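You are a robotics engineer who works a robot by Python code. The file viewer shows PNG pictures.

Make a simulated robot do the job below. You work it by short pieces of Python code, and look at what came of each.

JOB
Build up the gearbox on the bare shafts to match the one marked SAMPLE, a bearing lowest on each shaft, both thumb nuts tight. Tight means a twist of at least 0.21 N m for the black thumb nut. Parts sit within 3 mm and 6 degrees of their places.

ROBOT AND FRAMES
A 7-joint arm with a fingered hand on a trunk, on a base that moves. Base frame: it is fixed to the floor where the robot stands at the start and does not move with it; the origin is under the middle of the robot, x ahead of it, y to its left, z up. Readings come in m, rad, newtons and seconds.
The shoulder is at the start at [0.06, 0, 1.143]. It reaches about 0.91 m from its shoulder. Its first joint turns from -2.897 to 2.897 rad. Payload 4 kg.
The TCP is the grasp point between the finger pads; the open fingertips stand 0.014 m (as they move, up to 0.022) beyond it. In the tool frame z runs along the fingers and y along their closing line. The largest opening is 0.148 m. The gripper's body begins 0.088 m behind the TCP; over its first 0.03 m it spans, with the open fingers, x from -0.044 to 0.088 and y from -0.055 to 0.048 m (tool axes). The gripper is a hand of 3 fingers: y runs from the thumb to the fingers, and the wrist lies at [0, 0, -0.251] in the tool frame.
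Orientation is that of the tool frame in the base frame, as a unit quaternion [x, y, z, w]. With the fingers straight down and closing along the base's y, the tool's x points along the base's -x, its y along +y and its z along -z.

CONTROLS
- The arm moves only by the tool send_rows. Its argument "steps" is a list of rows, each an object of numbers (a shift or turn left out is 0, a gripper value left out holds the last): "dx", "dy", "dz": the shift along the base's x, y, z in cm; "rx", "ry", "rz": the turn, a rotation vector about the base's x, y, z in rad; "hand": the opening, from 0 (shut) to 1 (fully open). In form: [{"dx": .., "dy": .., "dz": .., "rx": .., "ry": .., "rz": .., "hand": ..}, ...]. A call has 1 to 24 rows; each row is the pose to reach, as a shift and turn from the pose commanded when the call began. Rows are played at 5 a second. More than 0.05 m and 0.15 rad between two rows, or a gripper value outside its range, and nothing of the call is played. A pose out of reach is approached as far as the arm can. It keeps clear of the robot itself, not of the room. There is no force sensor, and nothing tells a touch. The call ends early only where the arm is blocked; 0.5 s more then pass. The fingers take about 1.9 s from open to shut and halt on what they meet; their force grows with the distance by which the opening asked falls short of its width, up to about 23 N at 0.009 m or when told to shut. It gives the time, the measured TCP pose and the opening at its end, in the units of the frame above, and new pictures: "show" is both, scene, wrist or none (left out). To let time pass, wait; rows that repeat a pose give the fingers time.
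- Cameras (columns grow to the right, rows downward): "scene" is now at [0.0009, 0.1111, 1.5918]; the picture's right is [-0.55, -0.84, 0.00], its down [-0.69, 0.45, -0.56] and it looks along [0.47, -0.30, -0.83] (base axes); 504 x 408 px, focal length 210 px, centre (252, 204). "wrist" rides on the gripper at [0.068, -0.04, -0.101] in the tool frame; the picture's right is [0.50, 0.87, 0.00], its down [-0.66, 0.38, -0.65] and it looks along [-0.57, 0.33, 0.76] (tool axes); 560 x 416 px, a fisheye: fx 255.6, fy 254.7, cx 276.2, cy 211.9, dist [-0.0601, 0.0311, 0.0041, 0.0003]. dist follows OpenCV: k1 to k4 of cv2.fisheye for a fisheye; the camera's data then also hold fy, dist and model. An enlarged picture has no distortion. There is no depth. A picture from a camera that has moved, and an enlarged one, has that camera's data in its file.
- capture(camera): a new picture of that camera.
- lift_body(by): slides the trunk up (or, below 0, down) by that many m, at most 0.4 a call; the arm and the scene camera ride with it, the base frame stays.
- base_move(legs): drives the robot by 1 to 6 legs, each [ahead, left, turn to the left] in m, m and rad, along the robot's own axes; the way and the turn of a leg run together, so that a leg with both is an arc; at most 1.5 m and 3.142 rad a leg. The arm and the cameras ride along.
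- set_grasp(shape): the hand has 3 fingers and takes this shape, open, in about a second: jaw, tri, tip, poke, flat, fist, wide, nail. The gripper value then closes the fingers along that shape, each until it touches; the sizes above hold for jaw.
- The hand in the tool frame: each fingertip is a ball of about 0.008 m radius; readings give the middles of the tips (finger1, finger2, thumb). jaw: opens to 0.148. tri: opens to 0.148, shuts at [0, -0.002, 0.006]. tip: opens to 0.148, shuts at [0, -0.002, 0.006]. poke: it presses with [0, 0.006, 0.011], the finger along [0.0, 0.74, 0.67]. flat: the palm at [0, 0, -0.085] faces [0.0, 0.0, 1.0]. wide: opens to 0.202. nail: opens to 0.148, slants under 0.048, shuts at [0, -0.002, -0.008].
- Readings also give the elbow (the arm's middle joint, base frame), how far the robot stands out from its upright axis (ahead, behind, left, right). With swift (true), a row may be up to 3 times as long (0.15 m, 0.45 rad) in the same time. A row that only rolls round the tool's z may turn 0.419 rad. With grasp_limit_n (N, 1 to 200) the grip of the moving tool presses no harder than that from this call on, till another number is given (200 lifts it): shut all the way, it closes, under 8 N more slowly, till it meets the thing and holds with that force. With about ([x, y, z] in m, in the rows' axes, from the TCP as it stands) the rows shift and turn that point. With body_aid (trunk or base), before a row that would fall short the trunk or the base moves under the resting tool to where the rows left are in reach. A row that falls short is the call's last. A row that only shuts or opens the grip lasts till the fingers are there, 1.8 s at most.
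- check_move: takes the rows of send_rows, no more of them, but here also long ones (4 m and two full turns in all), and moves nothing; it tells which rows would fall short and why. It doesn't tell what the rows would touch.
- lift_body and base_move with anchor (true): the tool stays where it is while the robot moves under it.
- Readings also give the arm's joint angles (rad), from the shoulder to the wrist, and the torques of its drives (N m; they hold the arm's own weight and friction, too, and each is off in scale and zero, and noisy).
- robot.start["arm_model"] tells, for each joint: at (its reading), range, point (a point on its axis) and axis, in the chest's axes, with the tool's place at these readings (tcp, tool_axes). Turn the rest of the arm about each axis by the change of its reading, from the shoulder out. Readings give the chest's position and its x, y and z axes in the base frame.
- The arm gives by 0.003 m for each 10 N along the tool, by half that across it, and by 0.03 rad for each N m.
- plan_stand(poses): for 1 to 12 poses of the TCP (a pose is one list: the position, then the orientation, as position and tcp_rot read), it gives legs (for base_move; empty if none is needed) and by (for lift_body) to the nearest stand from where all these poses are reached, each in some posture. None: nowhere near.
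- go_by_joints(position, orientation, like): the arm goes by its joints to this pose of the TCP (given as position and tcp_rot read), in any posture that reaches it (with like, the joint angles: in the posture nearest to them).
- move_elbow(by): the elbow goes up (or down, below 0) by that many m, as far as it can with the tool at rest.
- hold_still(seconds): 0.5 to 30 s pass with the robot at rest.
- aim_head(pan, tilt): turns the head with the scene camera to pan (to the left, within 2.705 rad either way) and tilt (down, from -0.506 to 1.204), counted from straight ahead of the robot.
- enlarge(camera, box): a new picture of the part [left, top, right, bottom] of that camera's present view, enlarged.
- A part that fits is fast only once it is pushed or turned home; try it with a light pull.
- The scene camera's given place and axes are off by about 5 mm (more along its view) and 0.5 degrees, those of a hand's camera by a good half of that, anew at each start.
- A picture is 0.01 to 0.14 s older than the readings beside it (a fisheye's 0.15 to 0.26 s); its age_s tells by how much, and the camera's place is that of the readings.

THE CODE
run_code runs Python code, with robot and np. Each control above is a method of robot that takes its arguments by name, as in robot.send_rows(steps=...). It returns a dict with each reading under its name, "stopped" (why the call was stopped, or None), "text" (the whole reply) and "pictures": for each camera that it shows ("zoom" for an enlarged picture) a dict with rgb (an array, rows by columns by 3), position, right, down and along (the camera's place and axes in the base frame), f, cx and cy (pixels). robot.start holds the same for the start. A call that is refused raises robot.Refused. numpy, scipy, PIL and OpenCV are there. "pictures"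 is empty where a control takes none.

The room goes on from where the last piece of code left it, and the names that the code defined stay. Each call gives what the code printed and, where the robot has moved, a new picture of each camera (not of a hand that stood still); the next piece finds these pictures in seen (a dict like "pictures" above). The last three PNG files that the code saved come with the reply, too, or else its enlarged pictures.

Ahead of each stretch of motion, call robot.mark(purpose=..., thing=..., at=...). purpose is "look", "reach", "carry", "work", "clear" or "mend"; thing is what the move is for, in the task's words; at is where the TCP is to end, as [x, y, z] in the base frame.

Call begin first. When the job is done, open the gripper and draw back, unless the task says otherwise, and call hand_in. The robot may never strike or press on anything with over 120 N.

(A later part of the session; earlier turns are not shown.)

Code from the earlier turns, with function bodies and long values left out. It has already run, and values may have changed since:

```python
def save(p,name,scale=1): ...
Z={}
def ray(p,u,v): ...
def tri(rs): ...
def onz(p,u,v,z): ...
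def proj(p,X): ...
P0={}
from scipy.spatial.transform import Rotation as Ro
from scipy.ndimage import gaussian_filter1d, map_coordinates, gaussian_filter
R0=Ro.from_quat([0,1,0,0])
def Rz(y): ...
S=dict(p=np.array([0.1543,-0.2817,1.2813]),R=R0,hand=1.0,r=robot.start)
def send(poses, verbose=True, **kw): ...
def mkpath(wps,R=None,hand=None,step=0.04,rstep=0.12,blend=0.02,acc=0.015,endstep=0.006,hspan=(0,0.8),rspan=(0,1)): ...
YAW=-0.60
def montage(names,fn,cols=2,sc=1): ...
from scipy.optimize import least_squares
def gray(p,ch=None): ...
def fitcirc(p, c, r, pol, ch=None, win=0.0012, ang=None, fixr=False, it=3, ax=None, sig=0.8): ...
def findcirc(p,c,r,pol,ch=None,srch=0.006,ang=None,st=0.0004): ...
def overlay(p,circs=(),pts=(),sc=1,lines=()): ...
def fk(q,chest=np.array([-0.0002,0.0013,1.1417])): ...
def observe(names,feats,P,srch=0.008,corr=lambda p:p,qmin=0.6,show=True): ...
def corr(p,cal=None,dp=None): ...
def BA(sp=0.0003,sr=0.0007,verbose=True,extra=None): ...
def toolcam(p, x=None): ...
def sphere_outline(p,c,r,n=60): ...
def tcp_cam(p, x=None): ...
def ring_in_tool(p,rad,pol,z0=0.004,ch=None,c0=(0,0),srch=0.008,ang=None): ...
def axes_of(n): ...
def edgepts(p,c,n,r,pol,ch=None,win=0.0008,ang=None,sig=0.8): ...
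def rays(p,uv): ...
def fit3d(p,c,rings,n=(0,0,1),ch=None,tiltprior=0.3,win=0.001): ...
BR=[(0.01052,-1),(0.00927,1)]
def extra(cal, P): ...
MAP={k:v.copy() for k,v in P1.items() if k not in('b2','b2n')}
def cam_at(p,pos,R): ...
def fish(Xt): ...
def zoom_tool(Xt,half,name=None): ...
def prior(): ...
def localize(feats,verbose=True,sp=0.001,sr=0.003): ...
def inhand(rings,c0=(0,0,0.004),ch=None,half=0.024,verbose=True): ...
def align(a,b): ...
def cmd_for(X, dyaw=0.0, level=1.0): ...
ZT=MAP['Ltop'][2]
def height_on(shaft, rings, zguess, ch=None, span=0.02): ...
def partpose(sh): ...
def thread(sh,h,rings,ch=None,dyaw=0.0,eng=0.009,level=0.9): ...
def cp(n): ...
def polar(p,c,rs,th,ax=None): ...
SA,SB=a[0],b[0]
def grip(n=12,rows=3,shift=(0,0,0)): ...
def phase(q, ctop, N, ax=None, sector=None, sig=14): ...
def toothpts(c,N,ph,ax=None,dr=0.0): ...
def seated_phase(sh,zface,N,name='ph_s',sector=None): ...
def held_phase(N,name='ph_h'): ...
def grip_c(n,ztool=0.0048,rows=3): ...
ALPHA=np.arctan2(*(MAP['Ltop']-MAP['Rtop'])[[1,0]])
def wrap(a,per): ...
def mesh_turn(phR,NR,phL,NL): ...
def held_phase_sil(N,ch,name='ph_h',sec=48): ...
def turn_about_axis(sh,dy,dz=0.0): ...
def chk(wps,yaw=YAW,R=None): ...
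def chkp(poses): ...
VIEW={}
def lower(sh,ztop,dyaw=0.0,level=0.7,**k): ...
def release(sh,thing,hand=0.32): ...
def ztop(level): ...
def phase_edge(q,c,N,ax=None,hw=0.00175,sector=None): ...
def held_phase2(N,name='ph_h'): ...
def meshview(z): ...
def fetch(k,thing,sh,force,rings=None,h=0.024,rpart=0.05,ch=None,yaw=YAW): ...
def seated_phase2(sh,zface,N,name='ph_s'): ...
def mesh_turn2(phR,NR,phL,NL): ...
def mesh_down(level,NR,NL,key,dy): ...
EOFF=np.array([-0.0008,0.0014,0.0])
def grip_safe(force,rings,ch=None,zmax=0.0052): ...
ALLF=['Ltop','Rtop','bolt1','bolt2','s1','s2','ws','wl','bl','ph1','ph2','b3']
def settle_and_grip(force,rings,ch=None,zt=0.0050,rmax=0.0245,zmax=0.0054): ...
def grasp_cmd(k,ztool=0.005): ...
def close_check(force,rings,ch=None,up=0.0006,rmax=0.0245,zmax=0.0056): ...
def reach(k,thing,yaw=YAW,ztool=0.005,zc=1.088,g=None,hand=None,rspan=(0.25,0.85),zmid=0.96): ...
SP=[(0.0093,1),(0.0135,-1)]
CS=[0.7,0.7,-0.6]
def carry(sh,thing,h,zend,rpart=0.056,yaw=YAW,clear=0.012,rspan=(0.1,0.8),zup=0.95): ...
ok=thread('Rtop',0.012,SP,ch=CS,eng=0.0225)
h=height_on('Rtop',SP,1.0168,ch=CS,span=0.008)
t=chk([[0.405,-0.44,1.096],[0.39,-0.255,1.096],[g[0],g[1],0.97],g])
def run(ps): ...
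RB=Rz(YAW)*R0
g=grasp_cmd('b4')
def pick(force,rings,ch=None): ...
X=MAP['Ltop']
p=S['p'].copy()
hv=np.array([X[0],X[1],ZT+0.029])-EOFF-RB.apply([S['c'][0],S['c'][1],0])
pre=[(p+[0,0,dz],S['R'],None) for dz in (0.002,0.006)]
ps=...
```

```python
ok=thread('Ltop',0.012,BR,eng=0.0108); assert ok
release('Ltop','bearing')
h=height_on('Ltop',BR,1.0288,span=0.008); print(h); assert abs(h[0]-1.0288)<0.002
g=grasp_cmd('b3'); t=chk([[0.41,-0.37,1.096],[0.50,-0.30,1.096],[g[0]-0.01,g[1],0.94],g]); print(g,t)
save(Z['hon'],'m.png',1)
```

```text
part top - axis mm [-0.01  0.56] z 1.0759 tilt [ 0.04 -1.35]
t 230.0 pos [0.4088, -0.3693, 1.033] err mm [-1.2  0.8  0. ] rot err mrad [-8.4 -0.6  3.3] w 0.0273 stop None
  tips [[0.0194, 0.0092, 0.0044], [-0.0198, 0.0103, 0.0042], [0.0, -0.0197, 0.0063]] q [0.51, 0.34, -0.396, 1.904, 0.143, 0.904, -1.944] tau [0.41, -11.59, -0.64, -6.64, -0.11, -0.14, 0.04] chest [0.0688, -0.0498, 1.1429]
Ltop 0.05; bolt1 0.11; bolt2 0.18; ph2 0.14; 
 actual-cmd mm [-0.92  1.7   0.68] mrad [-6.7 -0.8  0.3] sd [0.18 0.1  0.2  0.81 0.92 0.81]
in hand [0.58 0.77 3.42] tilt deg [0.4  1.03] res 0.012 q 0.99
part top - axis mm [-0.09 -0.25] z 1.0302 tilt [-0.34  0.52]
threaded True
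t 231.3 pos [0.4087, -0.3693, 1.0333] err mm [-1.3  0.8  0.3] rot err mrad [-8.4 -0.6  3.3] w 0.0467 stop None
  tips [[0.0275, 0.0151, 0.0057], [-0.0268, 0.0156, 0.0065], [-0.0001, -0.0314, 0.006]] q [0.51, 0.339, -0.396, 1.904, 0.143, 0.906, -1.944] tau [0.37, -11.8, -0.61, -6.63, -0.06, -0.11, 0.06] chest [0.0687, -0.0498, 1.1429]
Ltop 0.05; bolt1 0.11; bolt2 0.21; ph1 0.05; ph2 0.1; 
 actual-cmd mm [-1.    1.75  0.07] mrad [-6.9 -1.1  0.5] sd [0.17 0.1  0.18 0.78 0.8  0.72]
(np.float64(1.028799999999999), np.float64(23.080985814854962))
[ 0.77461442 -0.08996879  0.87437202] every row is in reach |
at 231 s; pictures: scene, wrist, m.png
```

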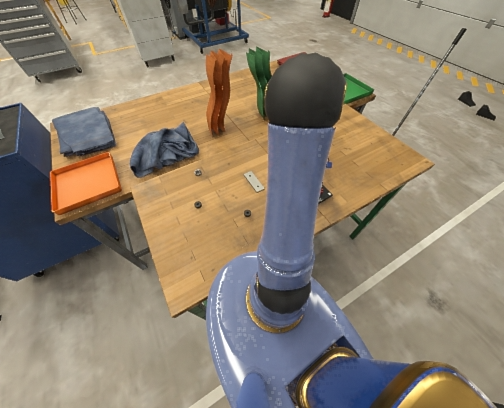

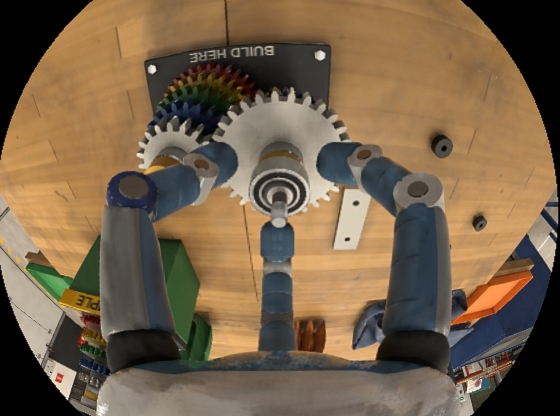

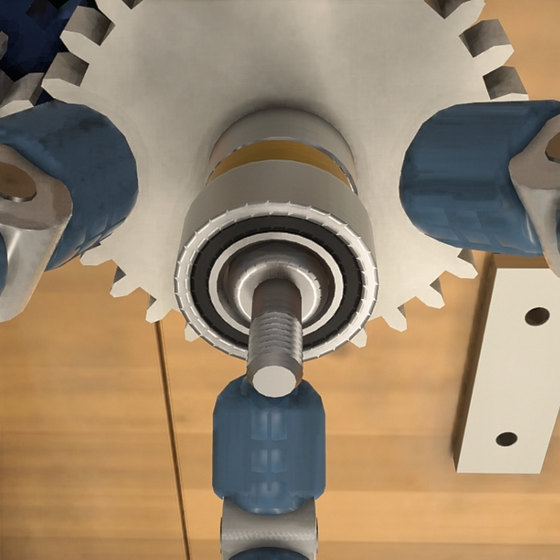

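```python
sc=dict(seen['scene']); sc['cam']='scene'; sc=corr(sc)
print('b3',onz(sc,198,172,0.87).round(3),[onz(sc,u,v,0.8584)[:2].round(3) for u,v in [(198,150),(190,157),(178,161),(165,168)]])
cl=min(np.linalg.norm(onz(sc,u,v,0.8584)[:2]-MAP['b3'][:2]) for u,v in [(198,150),(190,157),(178,161),(165,168)]); print(cl); assert cl>0.065
g=grasp_cmd('b3'); p=S['p'].copy(); robot.mark(purpose='reach',thing='bearing',at=g.tolist())
run(mkpath([[p[0],p[1],1.094],[0.50,-0.30,1.094],[g[0]-0.012,g[1]-0.004,0.945],[g[0],g[1],0.905],g+[0,0,0.0005]],R=RB,blend=0.010,endstep=0.002,acc=0.010,step=0.042,rspan=(0.2,0.8))+[(g,RB,None)])
inhand(BR); save(Z['inhand'],'m.png',1)
```

```text
b3 [ 0.773 -0.089  0.87 ] [array([ 0.924, -0.156]), array([ 0.899, -0.101]), array([ 0.906, -0.04 ]), array([0.896, 0.031])]
0.12642625695676699
t 235.4 pos [0.7736, -0.0902, 0.8748] err mm [-1.  -0.2  0.4] rot err mrad [-6.3 -0.1 -1.1] w 0.047 stop None
  tips [[0.0275, 0.0151, 0.0057], [-0.0267, 0.0144, 0.0056], [-0.0001, -0.0314, 0.006]] q [-0.002, 1.264, -0.187, 0.689, 0.185, 1.199, -1.094] tau [0.76, -19.61, -0.29, -6.66, -0.01, -0.08, 0.02] chest [0.0686, -0.0497, 1.1422]
in hand [ 0.91 -0.92  4.03] tilt deg [0.16 0.38] res 0.011 q 1.0
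at 235 s; pictures: scene, wrist, m.png
```

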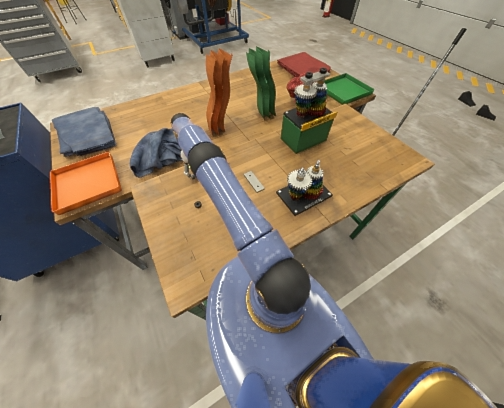

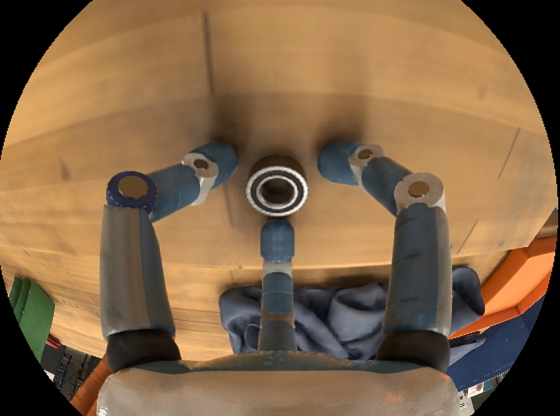

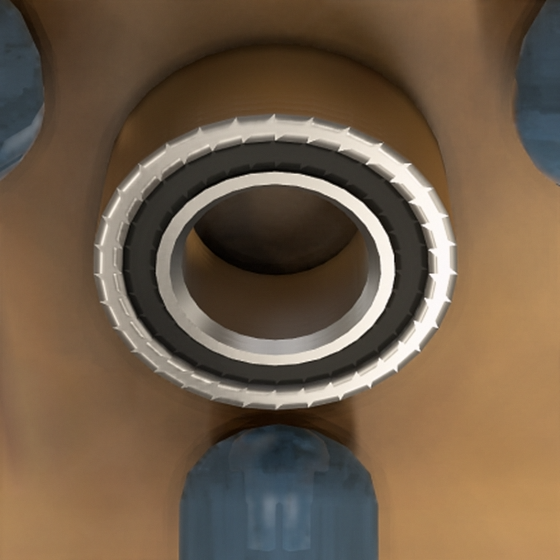

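```python
pick(10,BR); MAP.pop('b3',None)
carry('Rtop','bearing',0.012,1.035,rpart=0.02,zup=0.925)
assert S['r']['gripper_width']>0.015
localize(ALLF); inhand(BR,c0=S['c']); c,n=partpose('Rtop'); assert np.linalg.norm((c-MAP['Rtop'])[:2])<0.006
ok=thread('Rtop',0.012,BR,eng=0.0108); assert ok
release('Rtop','bearing')
h=height_on('Rtop',BR,1.0288,span=0.008); print(h)
save(Z['hon'],'m.png',1)
```

```text
t 237.3 pos [0.7719, -0.0892, 0.8741] err mm [-1.4  1.  -1.1] rot err mrad [-6.3 -0.1 -1.1] w 0.0269 stop None
  tips [[0.018, 0.0101, 0.0053], [-0.0189, 0.0116, 0.005], [0.0003, -0.0183, 0.0055]] q [-0.003, 1.255, -0.187, 0.707, 0.185, 1.19, -1.096] tau [0.25, -20.88, -0.68, -7.2, -0.07, 0.09, 0.04] chest [0.0689, -0.0497, 1.1421]
in hand [0.41 0.97 3.41] tilt deg [0.36 0.27] res 0.012 q 1.0
tip radii [19.8 22.  19.3]
True
t 241.6 pos [0.4041, -0.4419, 1.0795] err mm [-1.7 -0.3  0.7] rot err mrad [-5.7  1.8  0.8] w 0.027 stop None
  tips [[0.018, 0.0107, 0.0053], [-0.0189, 0.0116, 0.005], [0.0003, -0.0183, 0.0055]] q [0.648, 0.443, -0.414, 1.595, 0.187, 1.14, -2.075] tau [0.05, -14.23, -1.19, -7.22, -0.14, -0.17, 0.1] chest [0.0689, -0.0499, 1.1425]
bolt1 0.06; bolt2 0.04; 
 actual-cmd mm [-1.4   1.49  0.16] mrad [-2.6  3.1  0.5] sd [0.55 0.57 0.49 2.49 2.64 1.5 ]
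in hand [0.44 1.18 3.26] tilt deg [ 0.29 -0.05] res 0.013 q 1.0
part top - axis mm [-0.51  0.27] z 1.0757 tilt [0.45 0.03]
part top - axis mm [-0.51  0.27] z 1.0757 tilt [0.45 0.03]
t 243.3 pos [0.4045, -0.4421, 1.0336] err mm [-1.8 -0.2  0.5] rot err mrad [-1.5 -3.1 -1.1] w 0.027 stop None
  tips [[0.018, 0.0107, 0.0053], [-0.0189, 0.0116, 0.005], [0.0003, -0.0183, 0.0055]] q [0.67, 0.494, -0.387, 1.667, 0.222, 1.014, -2.103] tau [0.36, -14.2, -0.98, -6.96, 0.06, -0.15, 0.05] chest [0.0688, -0.0499, 1.1424]
Rtop 0.02; bolt1 0.08; bolt2 0.11; 
 actual-cmd mm [-0.51  1.58  0.16] mrad [-3.6  0.4 -0.6] sd [0.34 0.1  0.38 0.94 2.08 1.42]
in hand [0.39 1.18 3.01] tilt deg [ 0.65 -0.04] res 0.014 q 0.99
part top - axis mm [0.94 0.05] z 1.0302 tilt [ 0.18 -0.15]
threaded True
t 244.6 pos [0.4045, -0.442, 1.0339] err mm [-1.8 -0.1  0.8] rot err mrad [-3.5 -2.5 -1.1] w 0.0474 stop None
  tips [[0.028, 0.016, 0.0057], [-0.0265, 0.016, 0.0062], [0.0007, -0.0319, 0.007]] q [0.67, 0.494, -0.387, 1.669, 0.222, 1.014, -2.103] tau [0.36, -14.01, -1.14, -6.86, -0.05, -0.08, 0.07] chest [0.0687, -0.0498, 1.1424]
Rtop 0.03; bolt1 0.03; bolt2 0.08; ph2 0.18; 
 actual-cmd mm [-1.    1.53 -0.09] mrad [-4.6 -3.9 -1.7] sd [0.2  0.1  0.22 0.83 1.01 0.81]
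(np.float64(1.029399999999999), np.float64(23.82191384513042))
at 245 s; pictures: scene, wrist, m.png
```

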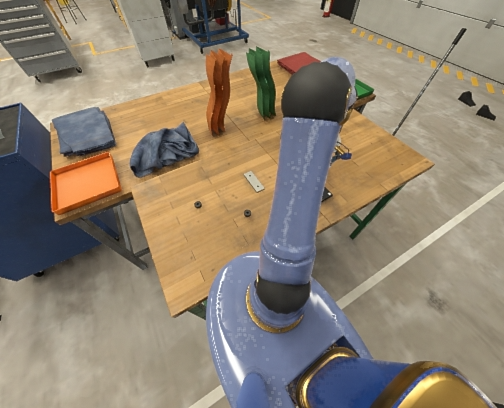

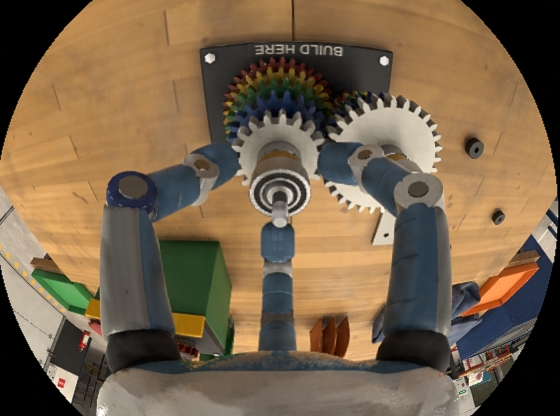

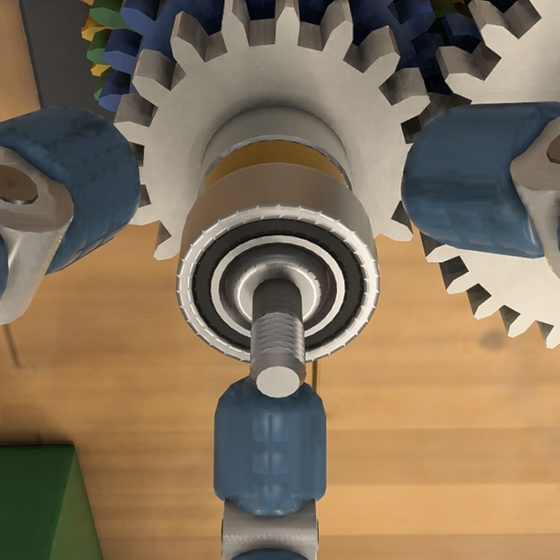

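```python
pos,R=S['act']; a,b=MAP['ph1'],MAP['ph2']; pm=(a+b)/2; u=(b-a)/np.linalg.norm(b-a); v=np.array([-u[1],u[0],0]); print(pm,np.degrees(np.arctan2(u[1],u[0])),np.degrees(ALPHA))
cs=[pm+u*0.0595*i+v*0.0195*j for i,j in[(1,1),(1,-1),(-1,-1),(-1,1)]]
p=zoom_tool(R.inv().apply(cs[1]-pos),0.03,'plc'); q=cam_at(p,pos,R)
im1=overlay(q,pts=[cs[1],cs[1]-[0,0,0.008],cs[1]-[0,0,0.010],cs[1]-[0,0,0.012]],sc=1.2)
# nuts: triangulate the top hole from the start view and the view after the base move
for k,uv0,uv1 in [('n1',('w2',518/2,497/2),(817-560,260)),('n2',('w2',668/2,862/2),(1381-1120,295))]:
    x,e=tri([ray(cp(uv0[0]),uv0[1],uv0[2]),ray(VIEW[k],*uv1)]); print(k,x.round(4),np.round(e,4)); P0[k]=x
q=VIEW['n2']; x=P0['n2']
im2=overlay(q,[(x,0.014),(x-[0,0,0.012],0.014),(x,0.0045)],sc=1.2)
q=cp('sample1'); im3=overlay(q,[(SA,0.014),(SA-[0,0,0.012],0.014)],sc=6).crop((1100,100,1772,772))
montage([im1,im2,im3],'m.png',cols=3)
```

```text
[ 0.58444098 -0.27642     0.8686    ] -3.1450466225415865 86.86526587874407
n1 [ 0.4559 -0.1614  0.874 ] [0.0003 0.0003]
n2 [ 0.6043 -0.0108  0.8739] [0.0002 0.0002]
at 245 s; pictures: none, as the robot has not moved
```

View /workdir/runs/start0/m.png

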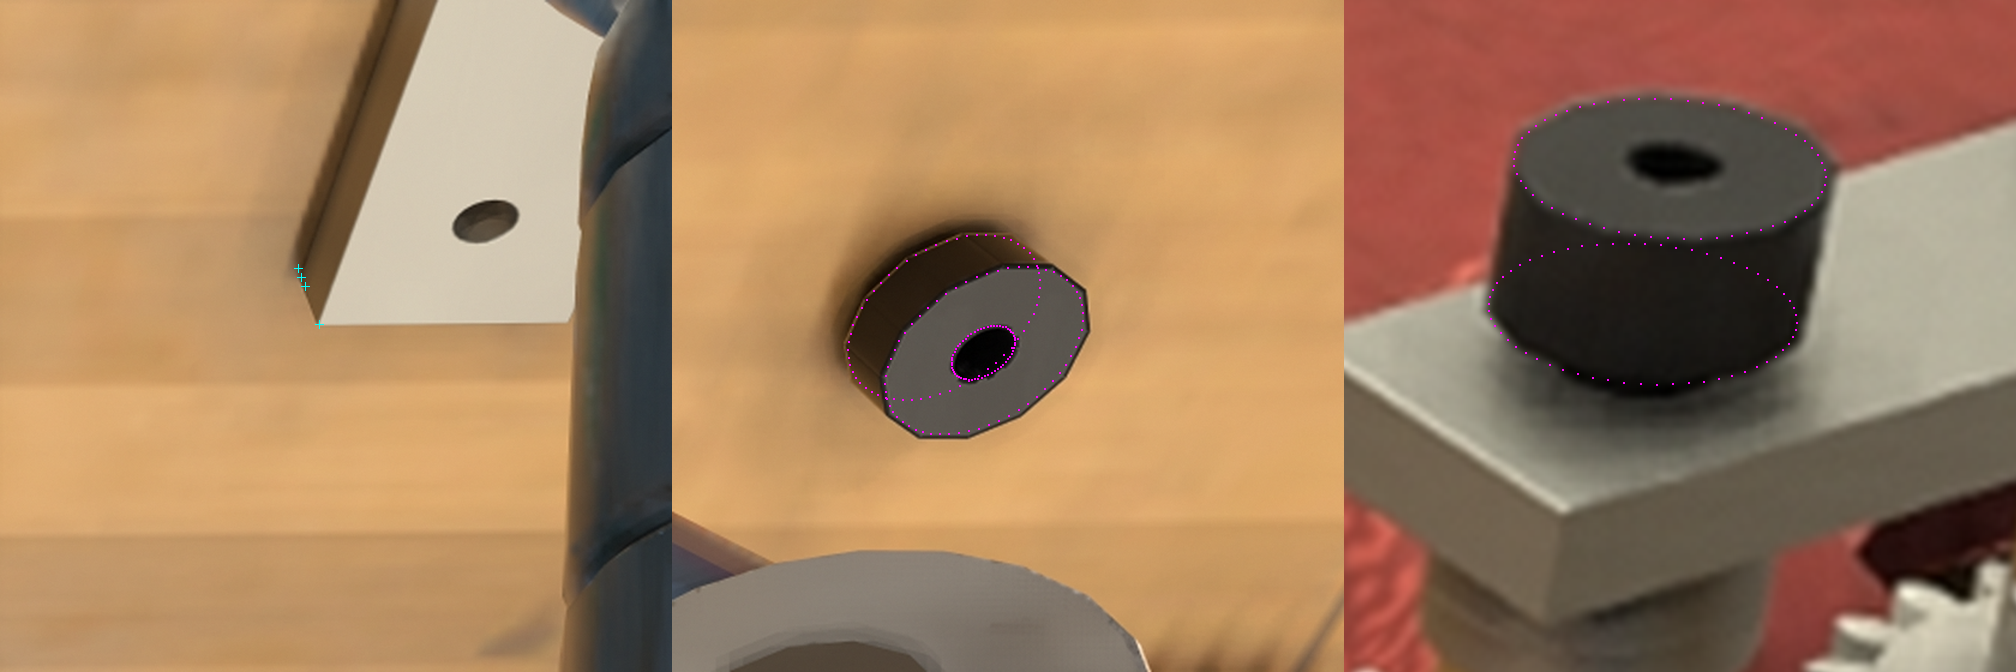

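```python
PYAW=np.arctan2(u[1],u[0])
g=pm+v*0.0092; g[2]=0.8704+0.005; g=g-np.array([-0.0015,0.0015,0.001]); print(g)
reach(None,'bridge plate',yaw=PYAW,g=g,hand=0.54,rspan=(0.16,0.7),zmid=0.98,zc=1.086)
def line_edges(q,g,A,B,nrm,win=0.001,n=60):
    t=np.linspace(0,1,n); ts=np.linspace(-win,win,41); X=A+(B-A)*t[:,None,None]+nrm*ts[None,:,None]; uv=proj(q,X); H,W=g.shape
    ok=((uv[...,0]>2)&(uv[...,0]<W-2)&(uv[...,1]>2)&(uv[...,1]<H-2)).all(1)
    I=map_coordinates(g,[uv[...,1]-.5,uv[...,0]-.5],order=1,mode='nearest'); G=np.abs(gaussian_filter1d(np.gradient(I,axis=1),1.2,axis=1))
    j=G[:,2:-2].argmax(1)+2;i=np.arange(n);a,b,c=G[i,j-1],G[i,j],G[i,j+1];off=np.clip(0.5*(a-c)/np.minimum(a-2*b+c,-1e-9),-1,1)
    return proj(q,A+(B-A)*t[:,None]+nrm*(ts[j]+off*(ts[1]-ts[0]))[:,None])[ok],np.clip(b/max(np.percentile(b,60),1e-6),0,1)[ok]
def plate_inhand(x0=None,verbose=True,PW=0.0195,PL=0.0595):
    x=np.array([0,-0.0092,0.0062,0,0,0.0]) if x0 is None else np.array(x0)
    def frame(x): M=Ro.from_rotvec(x[3:]).as_matrix(); return x[:3],M[:,0],M[:,1],M[:,2]
    c,ex,ey,ez=frame(x)
    qs=[toolcam(zoom_tool(c+ex*0.036*s,0.034,'plh%d'%i)) for i,s in enumerate((1,-1))]
    hc=[]
    for q,s in zip(qs,(1,-1)):
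        h=findcirc(q,c+ex*0.036*s,0.0048,1,srch=0.009); h,r,res,qq=fitcirc(q,h,0.0048,1); hc.append(h)
    x[:3]=(hc[0]+hc[1])/2; d=hc[0]-hc[1]; x[5]=np.arctan2(d[1],d[0])
    for it in range(4):
        c,ex,ey,ez=frame(x); Hs=[];Ls=[]
        for q,s in zip(qs,(1,-1)):
            e,w=edgepts(q,c+ex*0.036*s,ez,0.0048,1,win=0.001 if it<2 else 0.0005); Hs.append((q,s,rays(q,e),w))
            if it>0:
                gg=gaussian_filter(gray(q,[-0.4,0.3,1.1]),0.8); wn=0.0012 if it==1 else 0.0006
                for sy in(1,-1):
                    e,w=line_edges(q,gg,c+ex*s*0.008+ey*sy*PW,c+ex*s*0.058+ey*sy*PW,ey,wn); Ls.append((q,1,sy*PW,rays(q,e),w))
                e,w=line_edges(q,gg,c+ex*s*PL-ey*0.018,c+ex*s*PL+ey*0.018,ex,wn,40); Ls.append((q,0,s*PL,rays(q,e),w))
        def f(x):
            c,ex,ey,ez=frame(x); out=[]
            hit=lambda q,d:q['position']+d*(((c-q['position'])@ez)/(d@ez))[:,None]-c
            for q,s,d,w in Hs: out.append((np.linalg.norm(hit(q,d)-ex*0.036*s,axis=1)-0.0048)*w*1e3)
            for q,k,off,d,w in Ls: out.append((hit(q,d)@(ex,ey)[k]-off)*w*1e3*0.7)
            return np.r_[np.concatenate(out),x[3:5]*(30 if it==0 else 1)]
        x=least_squares(f,x,loss='cauchy',f_scale=0.1,x_scale=[1e-3]*3+[0.01]*3).x
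    res=np.abs(f(x)); c,ex,ey,ez=frame(x)
    if verbose: print('plate in hand',(x[:3]*1e3).round(2),'rot deg',np.degrees(x[3:]).round(2),'res',np.median(res).round(3),(res<0.15).mean().round(2))
    cs=[c+ex*PL*i+ey*PW*j for i,j in[(1,1),(1,-1),(-1,-1),(-1,1)]]
    montage([overlay(q,pts=cs+[c+ex*0.036,c-ex*0.036]) for q in qs],'m.png')
    S['px']=x; return x
x=plate_inhand()
```

```text
[ 0.58644573 -0.26873385  0.8744    ]
t 247.8 pos [0.5855, -0.2683, 0.877] err mm [-0.9  0.4  2.6] rot err mrad [-0.1 -2.   4.9] w 0.0791 stop None
  tips [[0.0409, 0.0243, 0.0065], [-0.042, 0.0245, 0.006], [0.0007, -0.0476, 0.0059]] q [0.351, 0.813, -0.136, 1.628, 0.152, 0.709, -2.079] tau [0.82, -16.94, -0.15, -5.54, 0.0, -0.11, 0.03] chest [0.0687, -0.0498, 1.1429]
plate in hand [  1.53 -10.51   7.97] rot deg [-0.93  0.35 -0.01] res 0.042 0.9
at 248 s; pictures: scene, wrist, m.png
```

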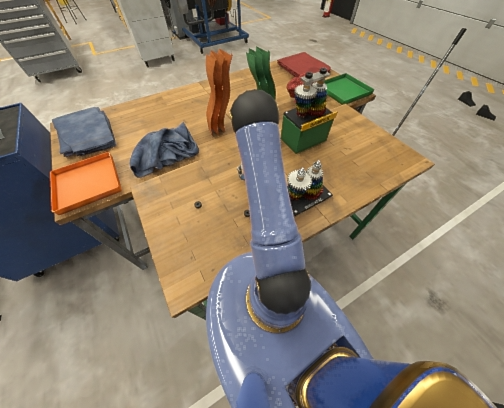

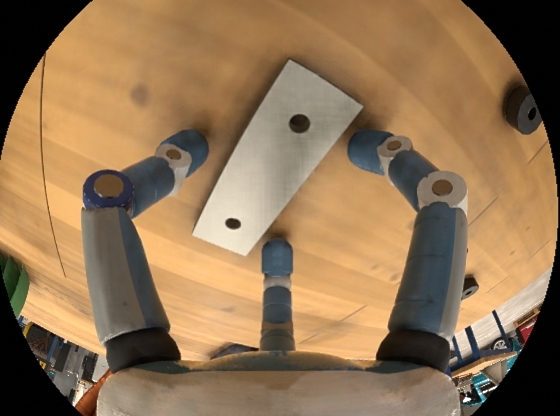

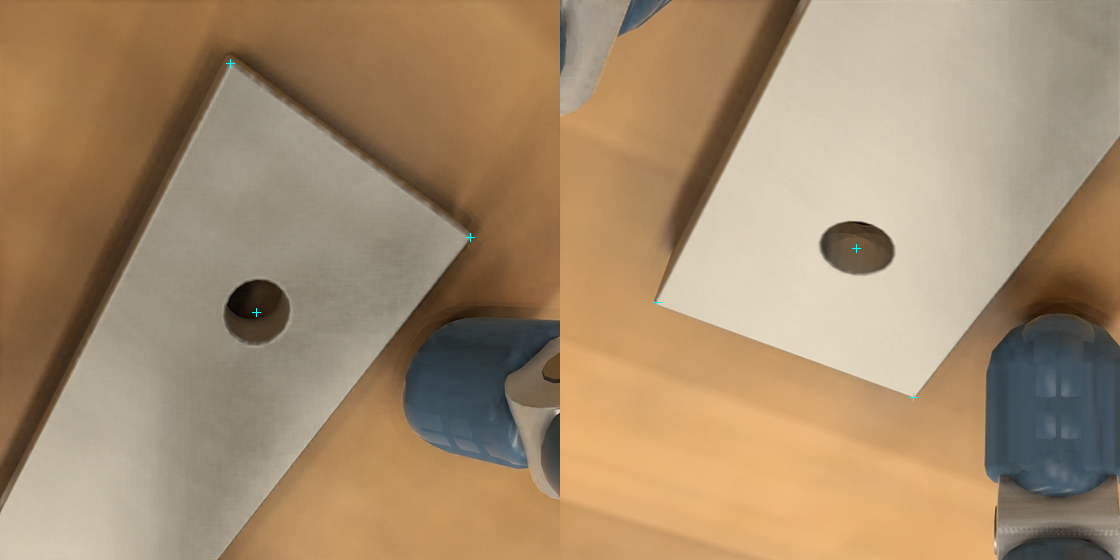

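```python
P=S['p']+S['R'].apply([0.0015,-0.0011,0])-[0,0,0.0018]
send([(P,S['R'],None),(P,S['R'],None)])
for PW,PL in [(0.0195,0.0595),(0.0196,0.0596),(0.0197,0.0597),(0.0198,0.0598)]:
    x=plate_inhand(PW=PW,PL=PL)
```

```text
t 248.6 pos [0.5835, -0.2698, 0.8749] err mm [-1.4 -0.1  2.3] rot err mrad [ 1.9 -4.1  0.9] w 0.0794 stop None
  tips [[0.0404, 0.0247, 0.0057], [-0.0424, 0.0238, 0.0062], [0.0007, -0.0476, 0.0059]] q [0.356, 0.812, -0.133, 1.634, 0.154, 0.705, -2.084] tau [0.91, -14.16, -1.06, -4.8, -0.41, 0.05, 0.03] chest [0.0686, -0.0496, 1.1428]
plate in hand [ 0.44 -9.63  5.14] rot deg [-0.76  0.57 -0.04] res 0.042 0.92
plate in hand [ 0.35 -9.55  5.35] rot deg [-0.25  0.42  0.01] res 0.034 0.97
plate in hand [ 0.25 -9.47  5.59] rot deg [0.06 0.31 0.05] res 0.026 0.97
plate in hand [ 0.14 -9.4   5.82] rot deg [0.39 0.2  0.08] res 0.034 0.98
at 249 s; pictures: scene, wrist, m.png
```

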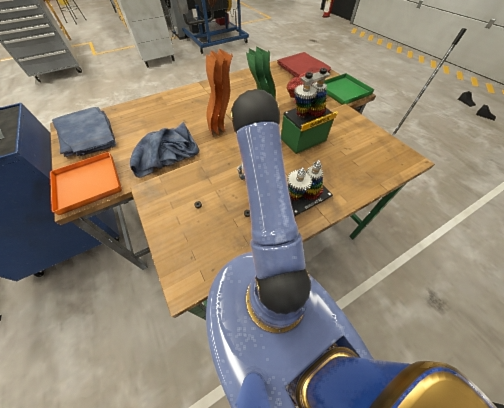

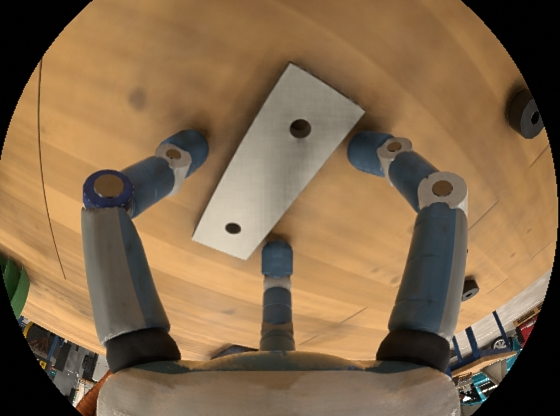

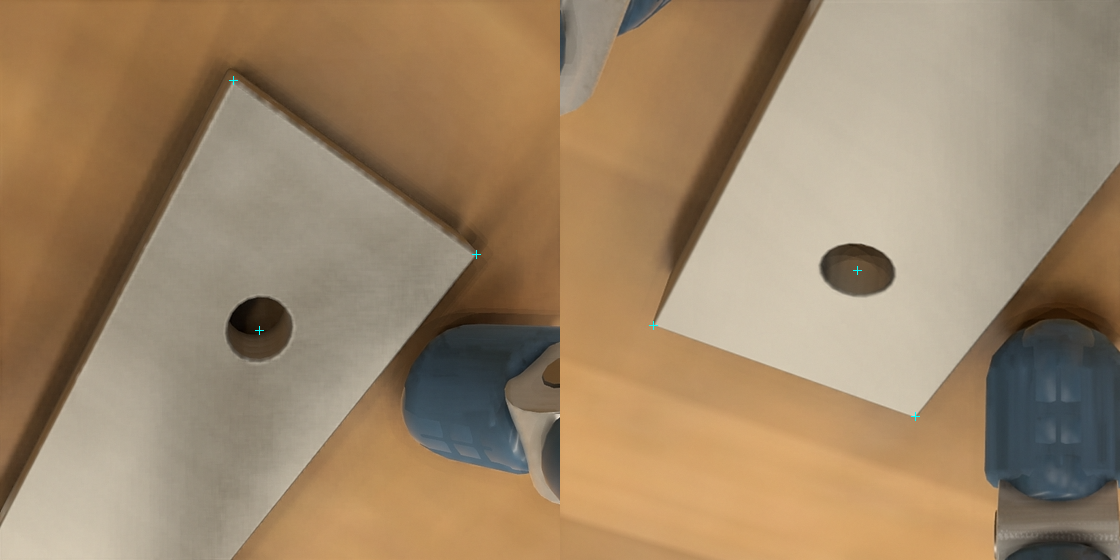

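```python
import functools
plate_inhand=functools.partial(plate_inhand,PW=0.0197,PL=0.0597)
P=S['p']+[0,0,0.0013]
send([(P,S['R'],None)]+[(P,S['R'],0.0)]*5,grasp_limit_n=14)
x=plate_inhand()
```

```text
t 251.3 pos [0.5836, -0.2689, 0.8744] err mm [-1.3  0.8  0.5] rot err mrad [0.1 2.  2.9] w 0.0539 stop None
  tips [[0.0248, 0.0158, 0.0049], [-0.0286, 0.0178, 0.0049], [-0.0006, -0.0342, 0.0056]] q [0.353, 0.813, -0.134, 1.632, 0.15, 0.709, -2.08] tau [0.31, -16.31, -0.57, -5.68, -0.04, -0.23, 0.04] chest [0.0688, -0.0498, 1.1427]
plate in hand [ -1.18 -10.06   6.25] rot deg [ 0.08 -0.07 -0.51] res 0.034 0.96
at 251 s; pictures: scene, wrist, m.png
```

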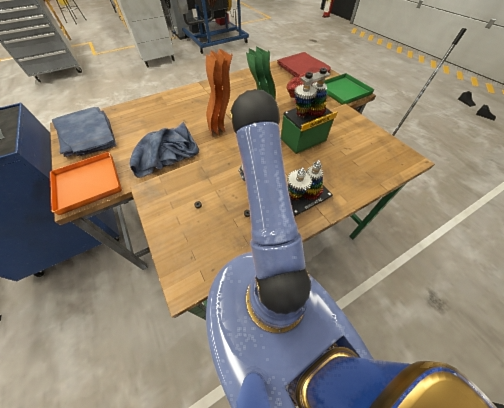

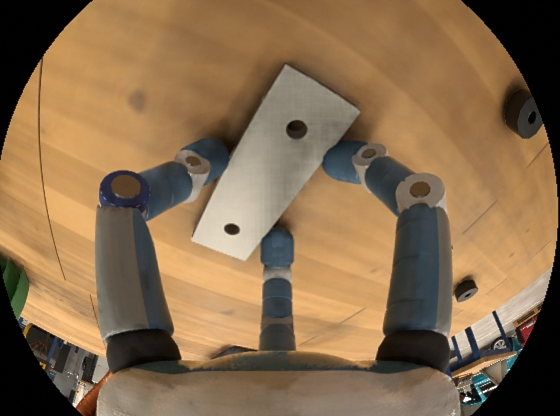

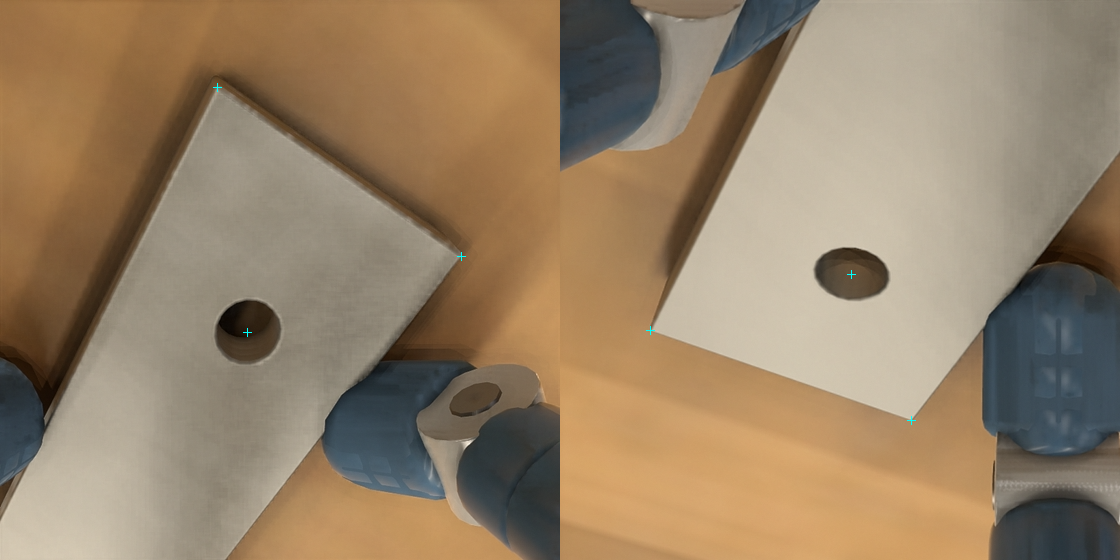

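```python
mid=(MAP['Ltop']+MAP['Rtop'])/2
robot.mark(purpose='carry',thing='bridge plate',at=[mid[0]+0.009,mid[1],1.046])
p=S['p'].copy()
send([(p+[0,0,dz],S['R'],None) for dz in (0.001,0.003,0.006,0.009,0.011,0.012)])
x=plate_inhand(x0=S['px'])
```

```text
t 252.8 pos [0.5828, -0.2688, 0.8849] err mm [-2.1  0.9 -1. ] rot err mrad [-2.1 -1.9  2.9] w 0.0462 stop None
  tips [[0.013, 0.0153, 0.0022], [-0.0163, 0.0148, 0.0015], [0.0007, -0.0343, 0.0057]] q [0.351, 0.787, -0.136, 1.639, 0.145, 0.724, -2.075] tau [0.4, -17.67, -0.52, -6.73, -0.08, -0.02, 0.04] chest [0.0689, -0.0498, 1.1428]
plate in hand [-1.42 -9.76  7.03] rot deg [4.68 1.07 0.13] res 0.026 0.97
at 253 s; pictures: scene, wrist, m.png
```

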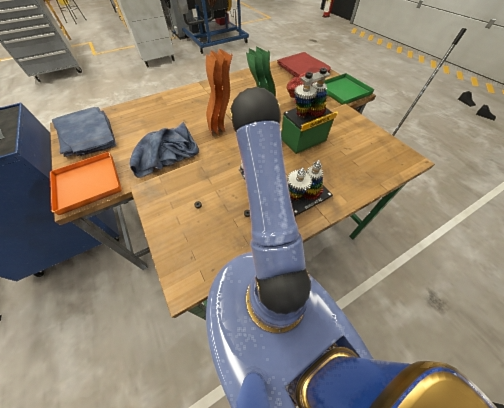

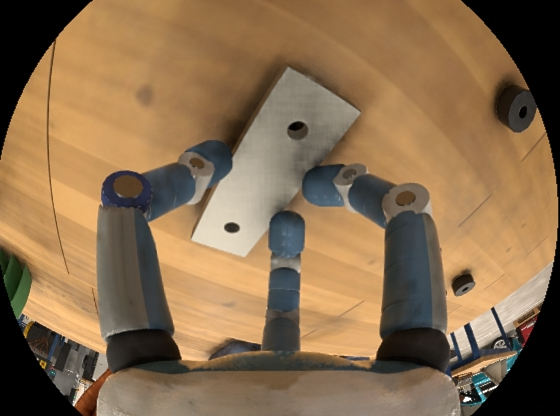

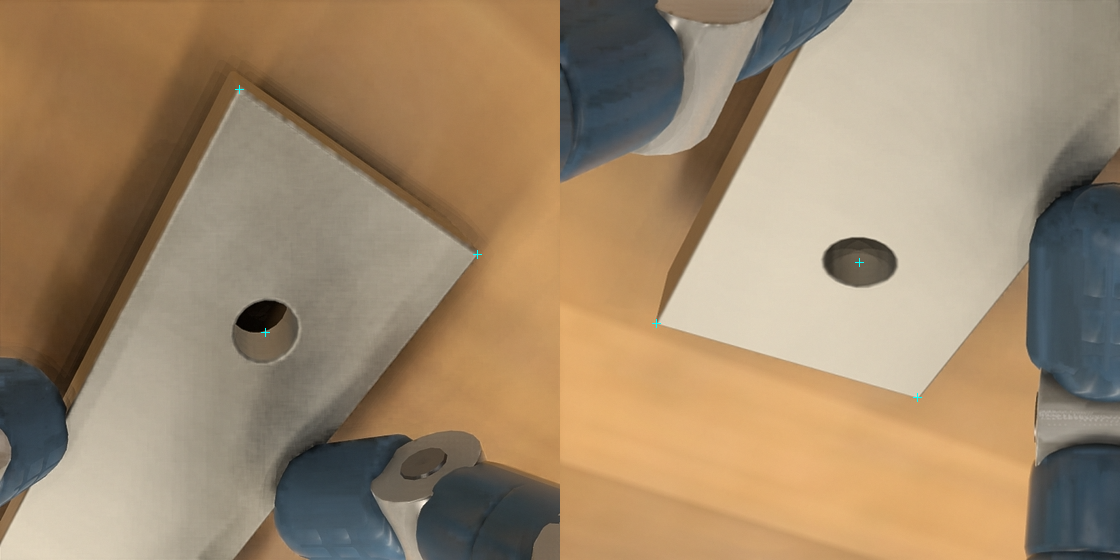

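```python
robot.mark(purpose='mend',thing='bridge plate',at=[0.607,-0.279,0.874])
p=S['p'].copy()
send([(p-[0,0,dz],S['R'],None) for dz in (0.003,0.0065,0.009,0.0095)])
send([(S['p'],S['R'],0.575)])
x=plate_inhand(x0=[0,-0.0098,0.009,0,0,0])
localize(['bolt3','Ltop'],sp=0.001)
```

```text
t 253.9 pos [0.5819, -0.2691, 0.8778] err mm [-3.   0.6  1.4] rot err mrad [-0.1 -4.   4.9] w 0.046 stop None
  tips [[0.013, 0.0153, 0.0022], [-0.0163, 0.0148, 0.0015], [0.0007, -0.0343, 0.0057]] q [0.356, 0.801, -0.131, 1.641, 0.147, 0.707, -2.079] tau [0.99, -15.97, -0.64, -5.24, -0.13, 0.0, 0.03] chest [0.0687, -0.0497, 1.1429]
t 255.3 pos [0.5838, -0.2679, 0.8775] err mm [-1.1  1.8  1.1] rot err mrad [-2.1 -1.9  2.9] w 0.0839 stop None
  tips [[0.0425, 0.0244, 0.0055], [-0.0418, 0.0243, 0.0059], [0.0004, -0.051, 0.0061]] q [0.354, 0.805, -0.133, 1.639, 0.147, 0.705, -2.077] tau [0.32, -17.22, -0.47, -6.04, -0.09, -0.04, 0.06] chest [0.0688, -0.0498, 1.1428]
plate in hand [ -1.51 -10.44   7.34] rot deg [-0.09  0.18  0.18] res 0.024 0.97

 actual-cmd mm [-0.8  1.4  0. ] mrad [-3.  2.  2.] sd [1. 1. 1. 3. 3. 3.]
at 255 s; pictures: scene, wrist, m.png
```

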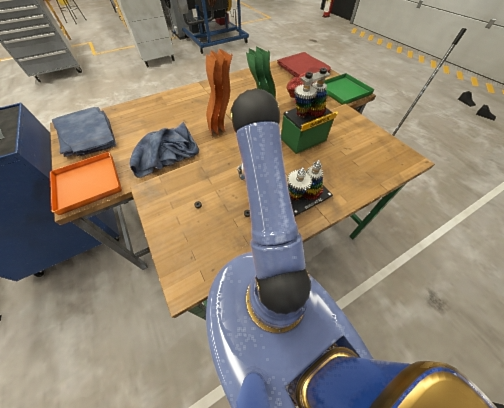

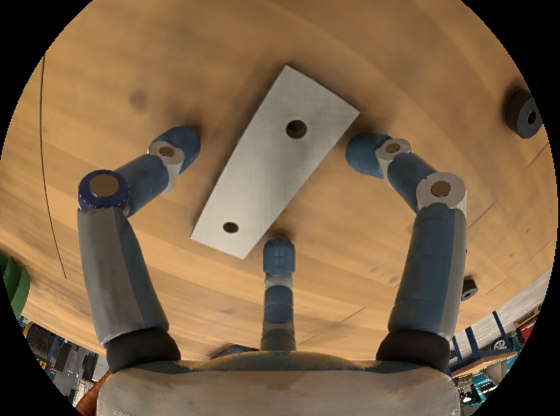

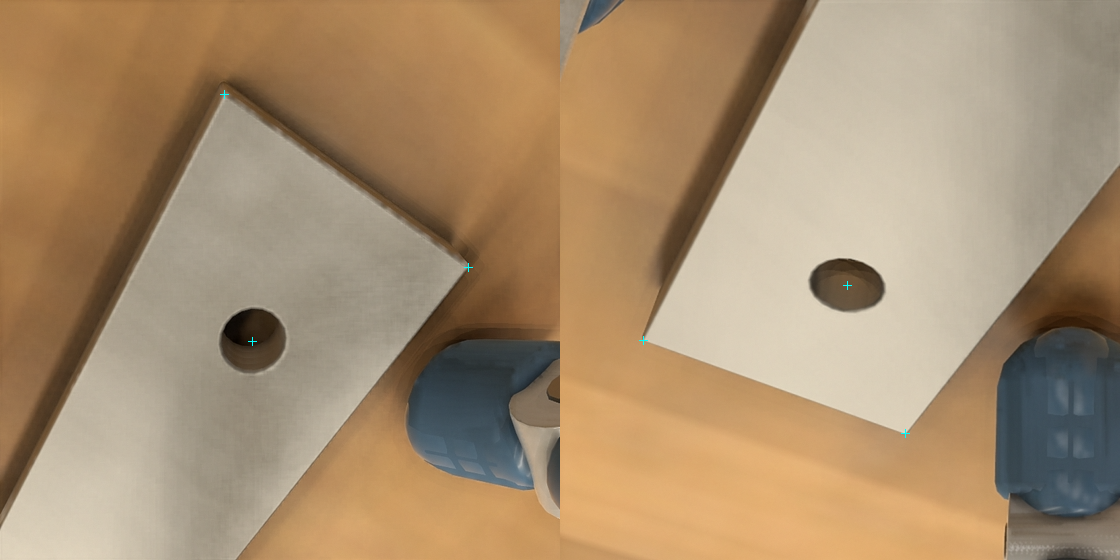

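```python
x=S['px']; ex=np.array([np.cos(x[5]),np.sin(x[5]),0])
g=S['p']+S['R'].apply(np.array([x[0],x[1],0])-0.023*ex); g[2]=0.8748
Rn=Rz(-(np.radians(30)+x[5]))*S['R']; p=S['p'].copy()
run(mkpath([[p[0],p[1],0.899],[g[0],g[1],0.899],g+[0,0,0.0005]],R=Rn,blend=0.003,endstep=0.002,acc=0.004,step=0.012,rstep=0.14,rspan=(0.2,0.78))+[(g,Rn,None)])
XP0=[0.023*np.cos(-np.pi/6),0.023*np.sin(-np.pi/6),0.0064,0,0,-np.pi/6]
x=plate_inhand(x0=XP0); print(np.array(XP0[:2])*1e3)
```

```text
t 257.3 pos [0.6087, -0.2804, 0.8748] err mm [-0.1  1.2  0. ] rot err mrad [0.6 1.9 4. ] w 0.0847 stop None
  tips [[0.0425, 0.0244, 0.0055], [-0.0425, 0.0245, 0.0062], [0.0004, -0.051, 0.0061]] q [0.271, 0.888, -0.269, 1.501, 0.291, 0.794, -1.642] tau [0.74, -16.68, -0.97, -5.59, -0.03, -0.13, 0.03] chest [0.0677, -0.0498, 1.1427]
plate in hand [ 21.24 -10.72   6.39] rot deg [ -0.07  -0.14 -30.02] res 0.035 0.96
[ 19.91858429 -11.5       ]
at 257 s; pictures: scene, wrist, m.png
```

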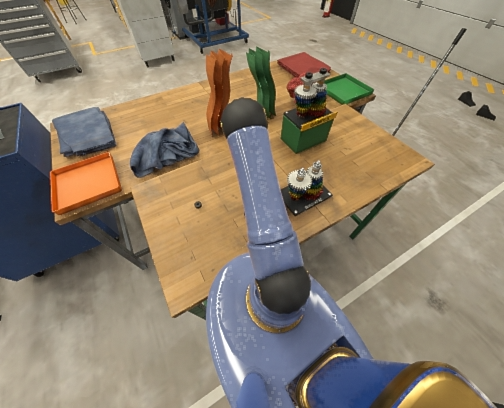

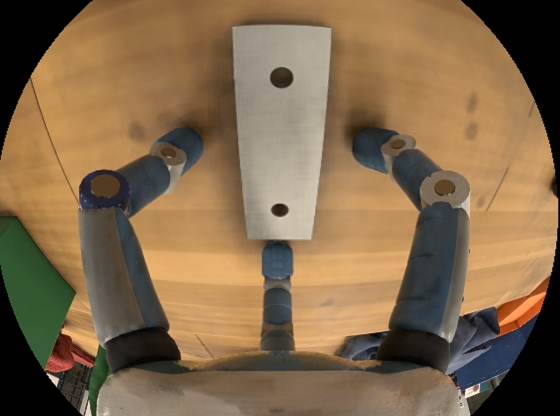

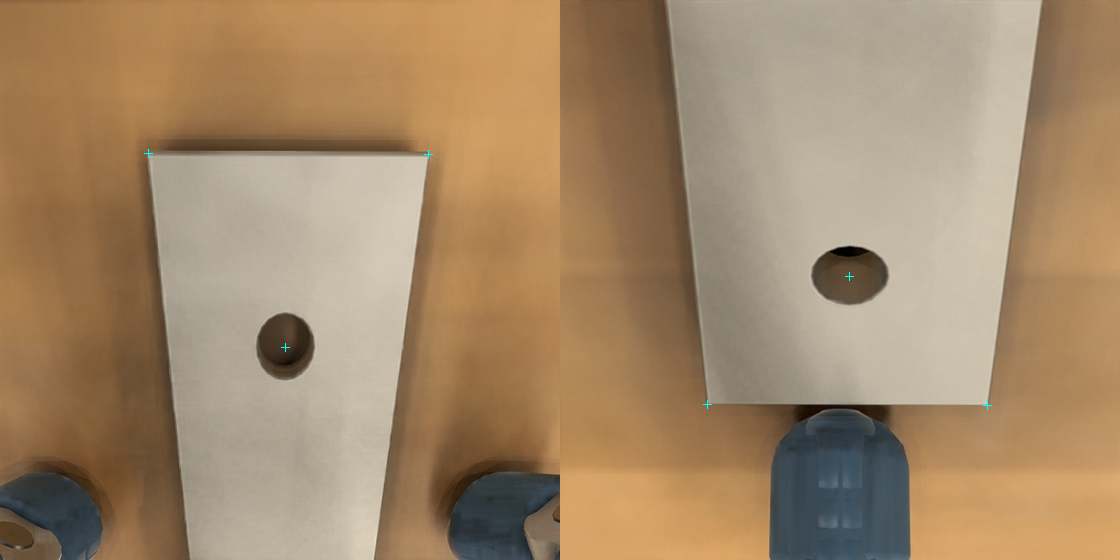

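```python
send([(S['p'],S['R'],0.0)]*7,grasp_limit_n=14)
x=plate_inhand(x0=S['px'])
```

```text
t 260.5 pos [0.6087, -0.2805, 0.8742] err mm [-0.1  1.1 -0.6] rot err mrad [-3.3  3.1  1.5] w 0.0471 stop None
  tips [[0.0265, 0.0156, 0.0043], [-0.0322, 0.0187, 0.0055], [0.0002, -0.0266, 0.0052]] q [0.269, 0.888, -0.271, 1.501, 0.29, 0.794, -1.641] tau [0.43, -18.16, -1.45, -6.4, -0.1, -0.12, 0.03] chest [0.0678, -0.0499, 1.1426]
plate in hand [ 27.07 -13.71   5.1 ] rot deg [-3.000e-02 -1.100e-01 -3.026e+01] res 0.042 0.98
at 261 s; pictures: scene, wrist, m.png
```

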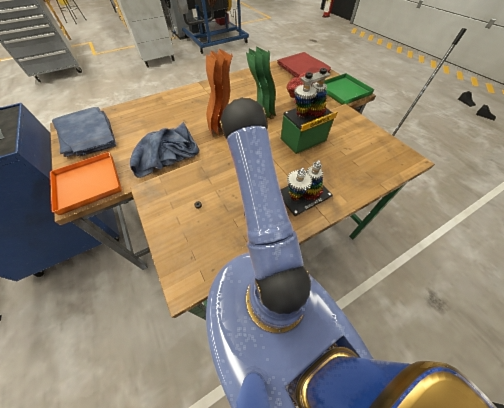

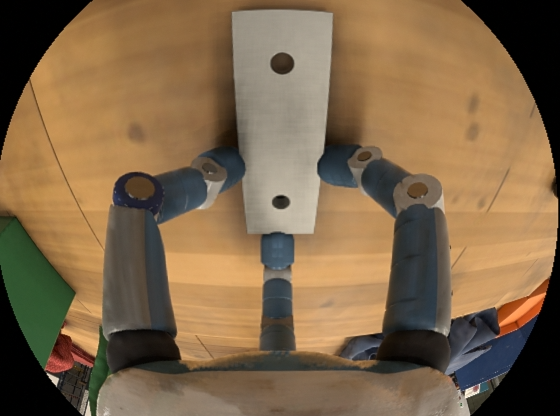

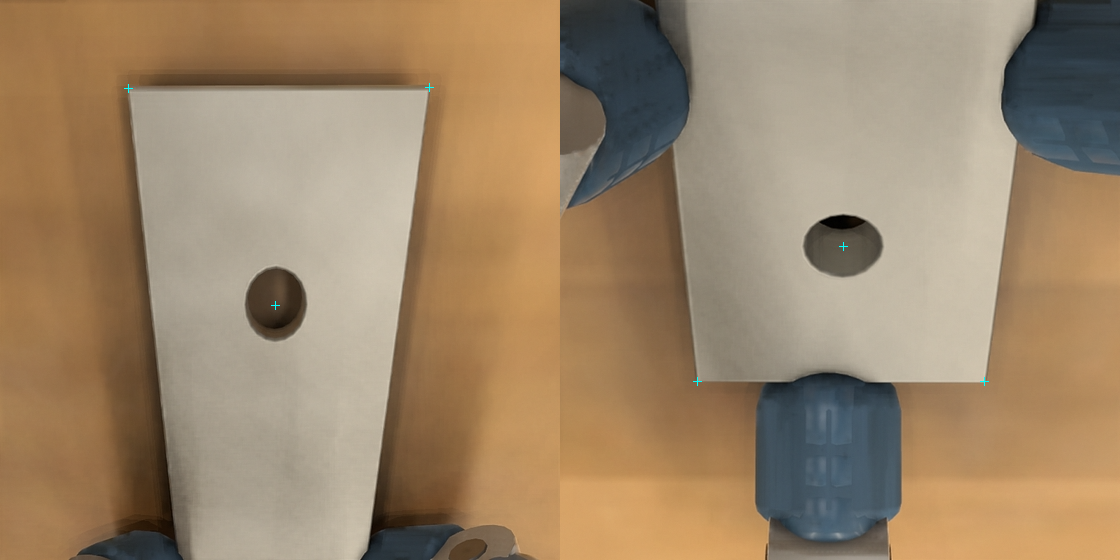

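```python
robot.mark(purpose='carry',thing='bridge plate',at=[0.406,-0.433,1.046])
p=S['p'].copy()
send([(p+[0,0,dz],S['R'],None) for dz in (0.001,0.003,0.006,0.009,0.011,0.012)])
x=plate_inhand(x0=S['px'])
```

```text
t 262.0 pos [0.6082, -0.2807, 0.8875] err mm [-0.6  0.9  0.7] rot err mrad [-3.8  1.1  3.4] w 0.0478 stop None
  tips [[0.0268, 0.0141, 0.0043], [-0.0316, 0.0177, 0.0052], [0.0013, -0.029, 0.0056]] q [0.267, 0.864, -0.272, 1.504, 0.283, 0.812, -1.637] tau [0.36, -17.86, -1.31, -6.89, -0.07, 0.01, 0.02] chest [0.0678, -0.0499, 1.1426]
plate in hand [ 27.21 -15.88   5.89] rot deg [ -1.09  -0.95 -31.92] res 0.041 0.93
at 262 s; pictures: scene, wrist, m.png
```

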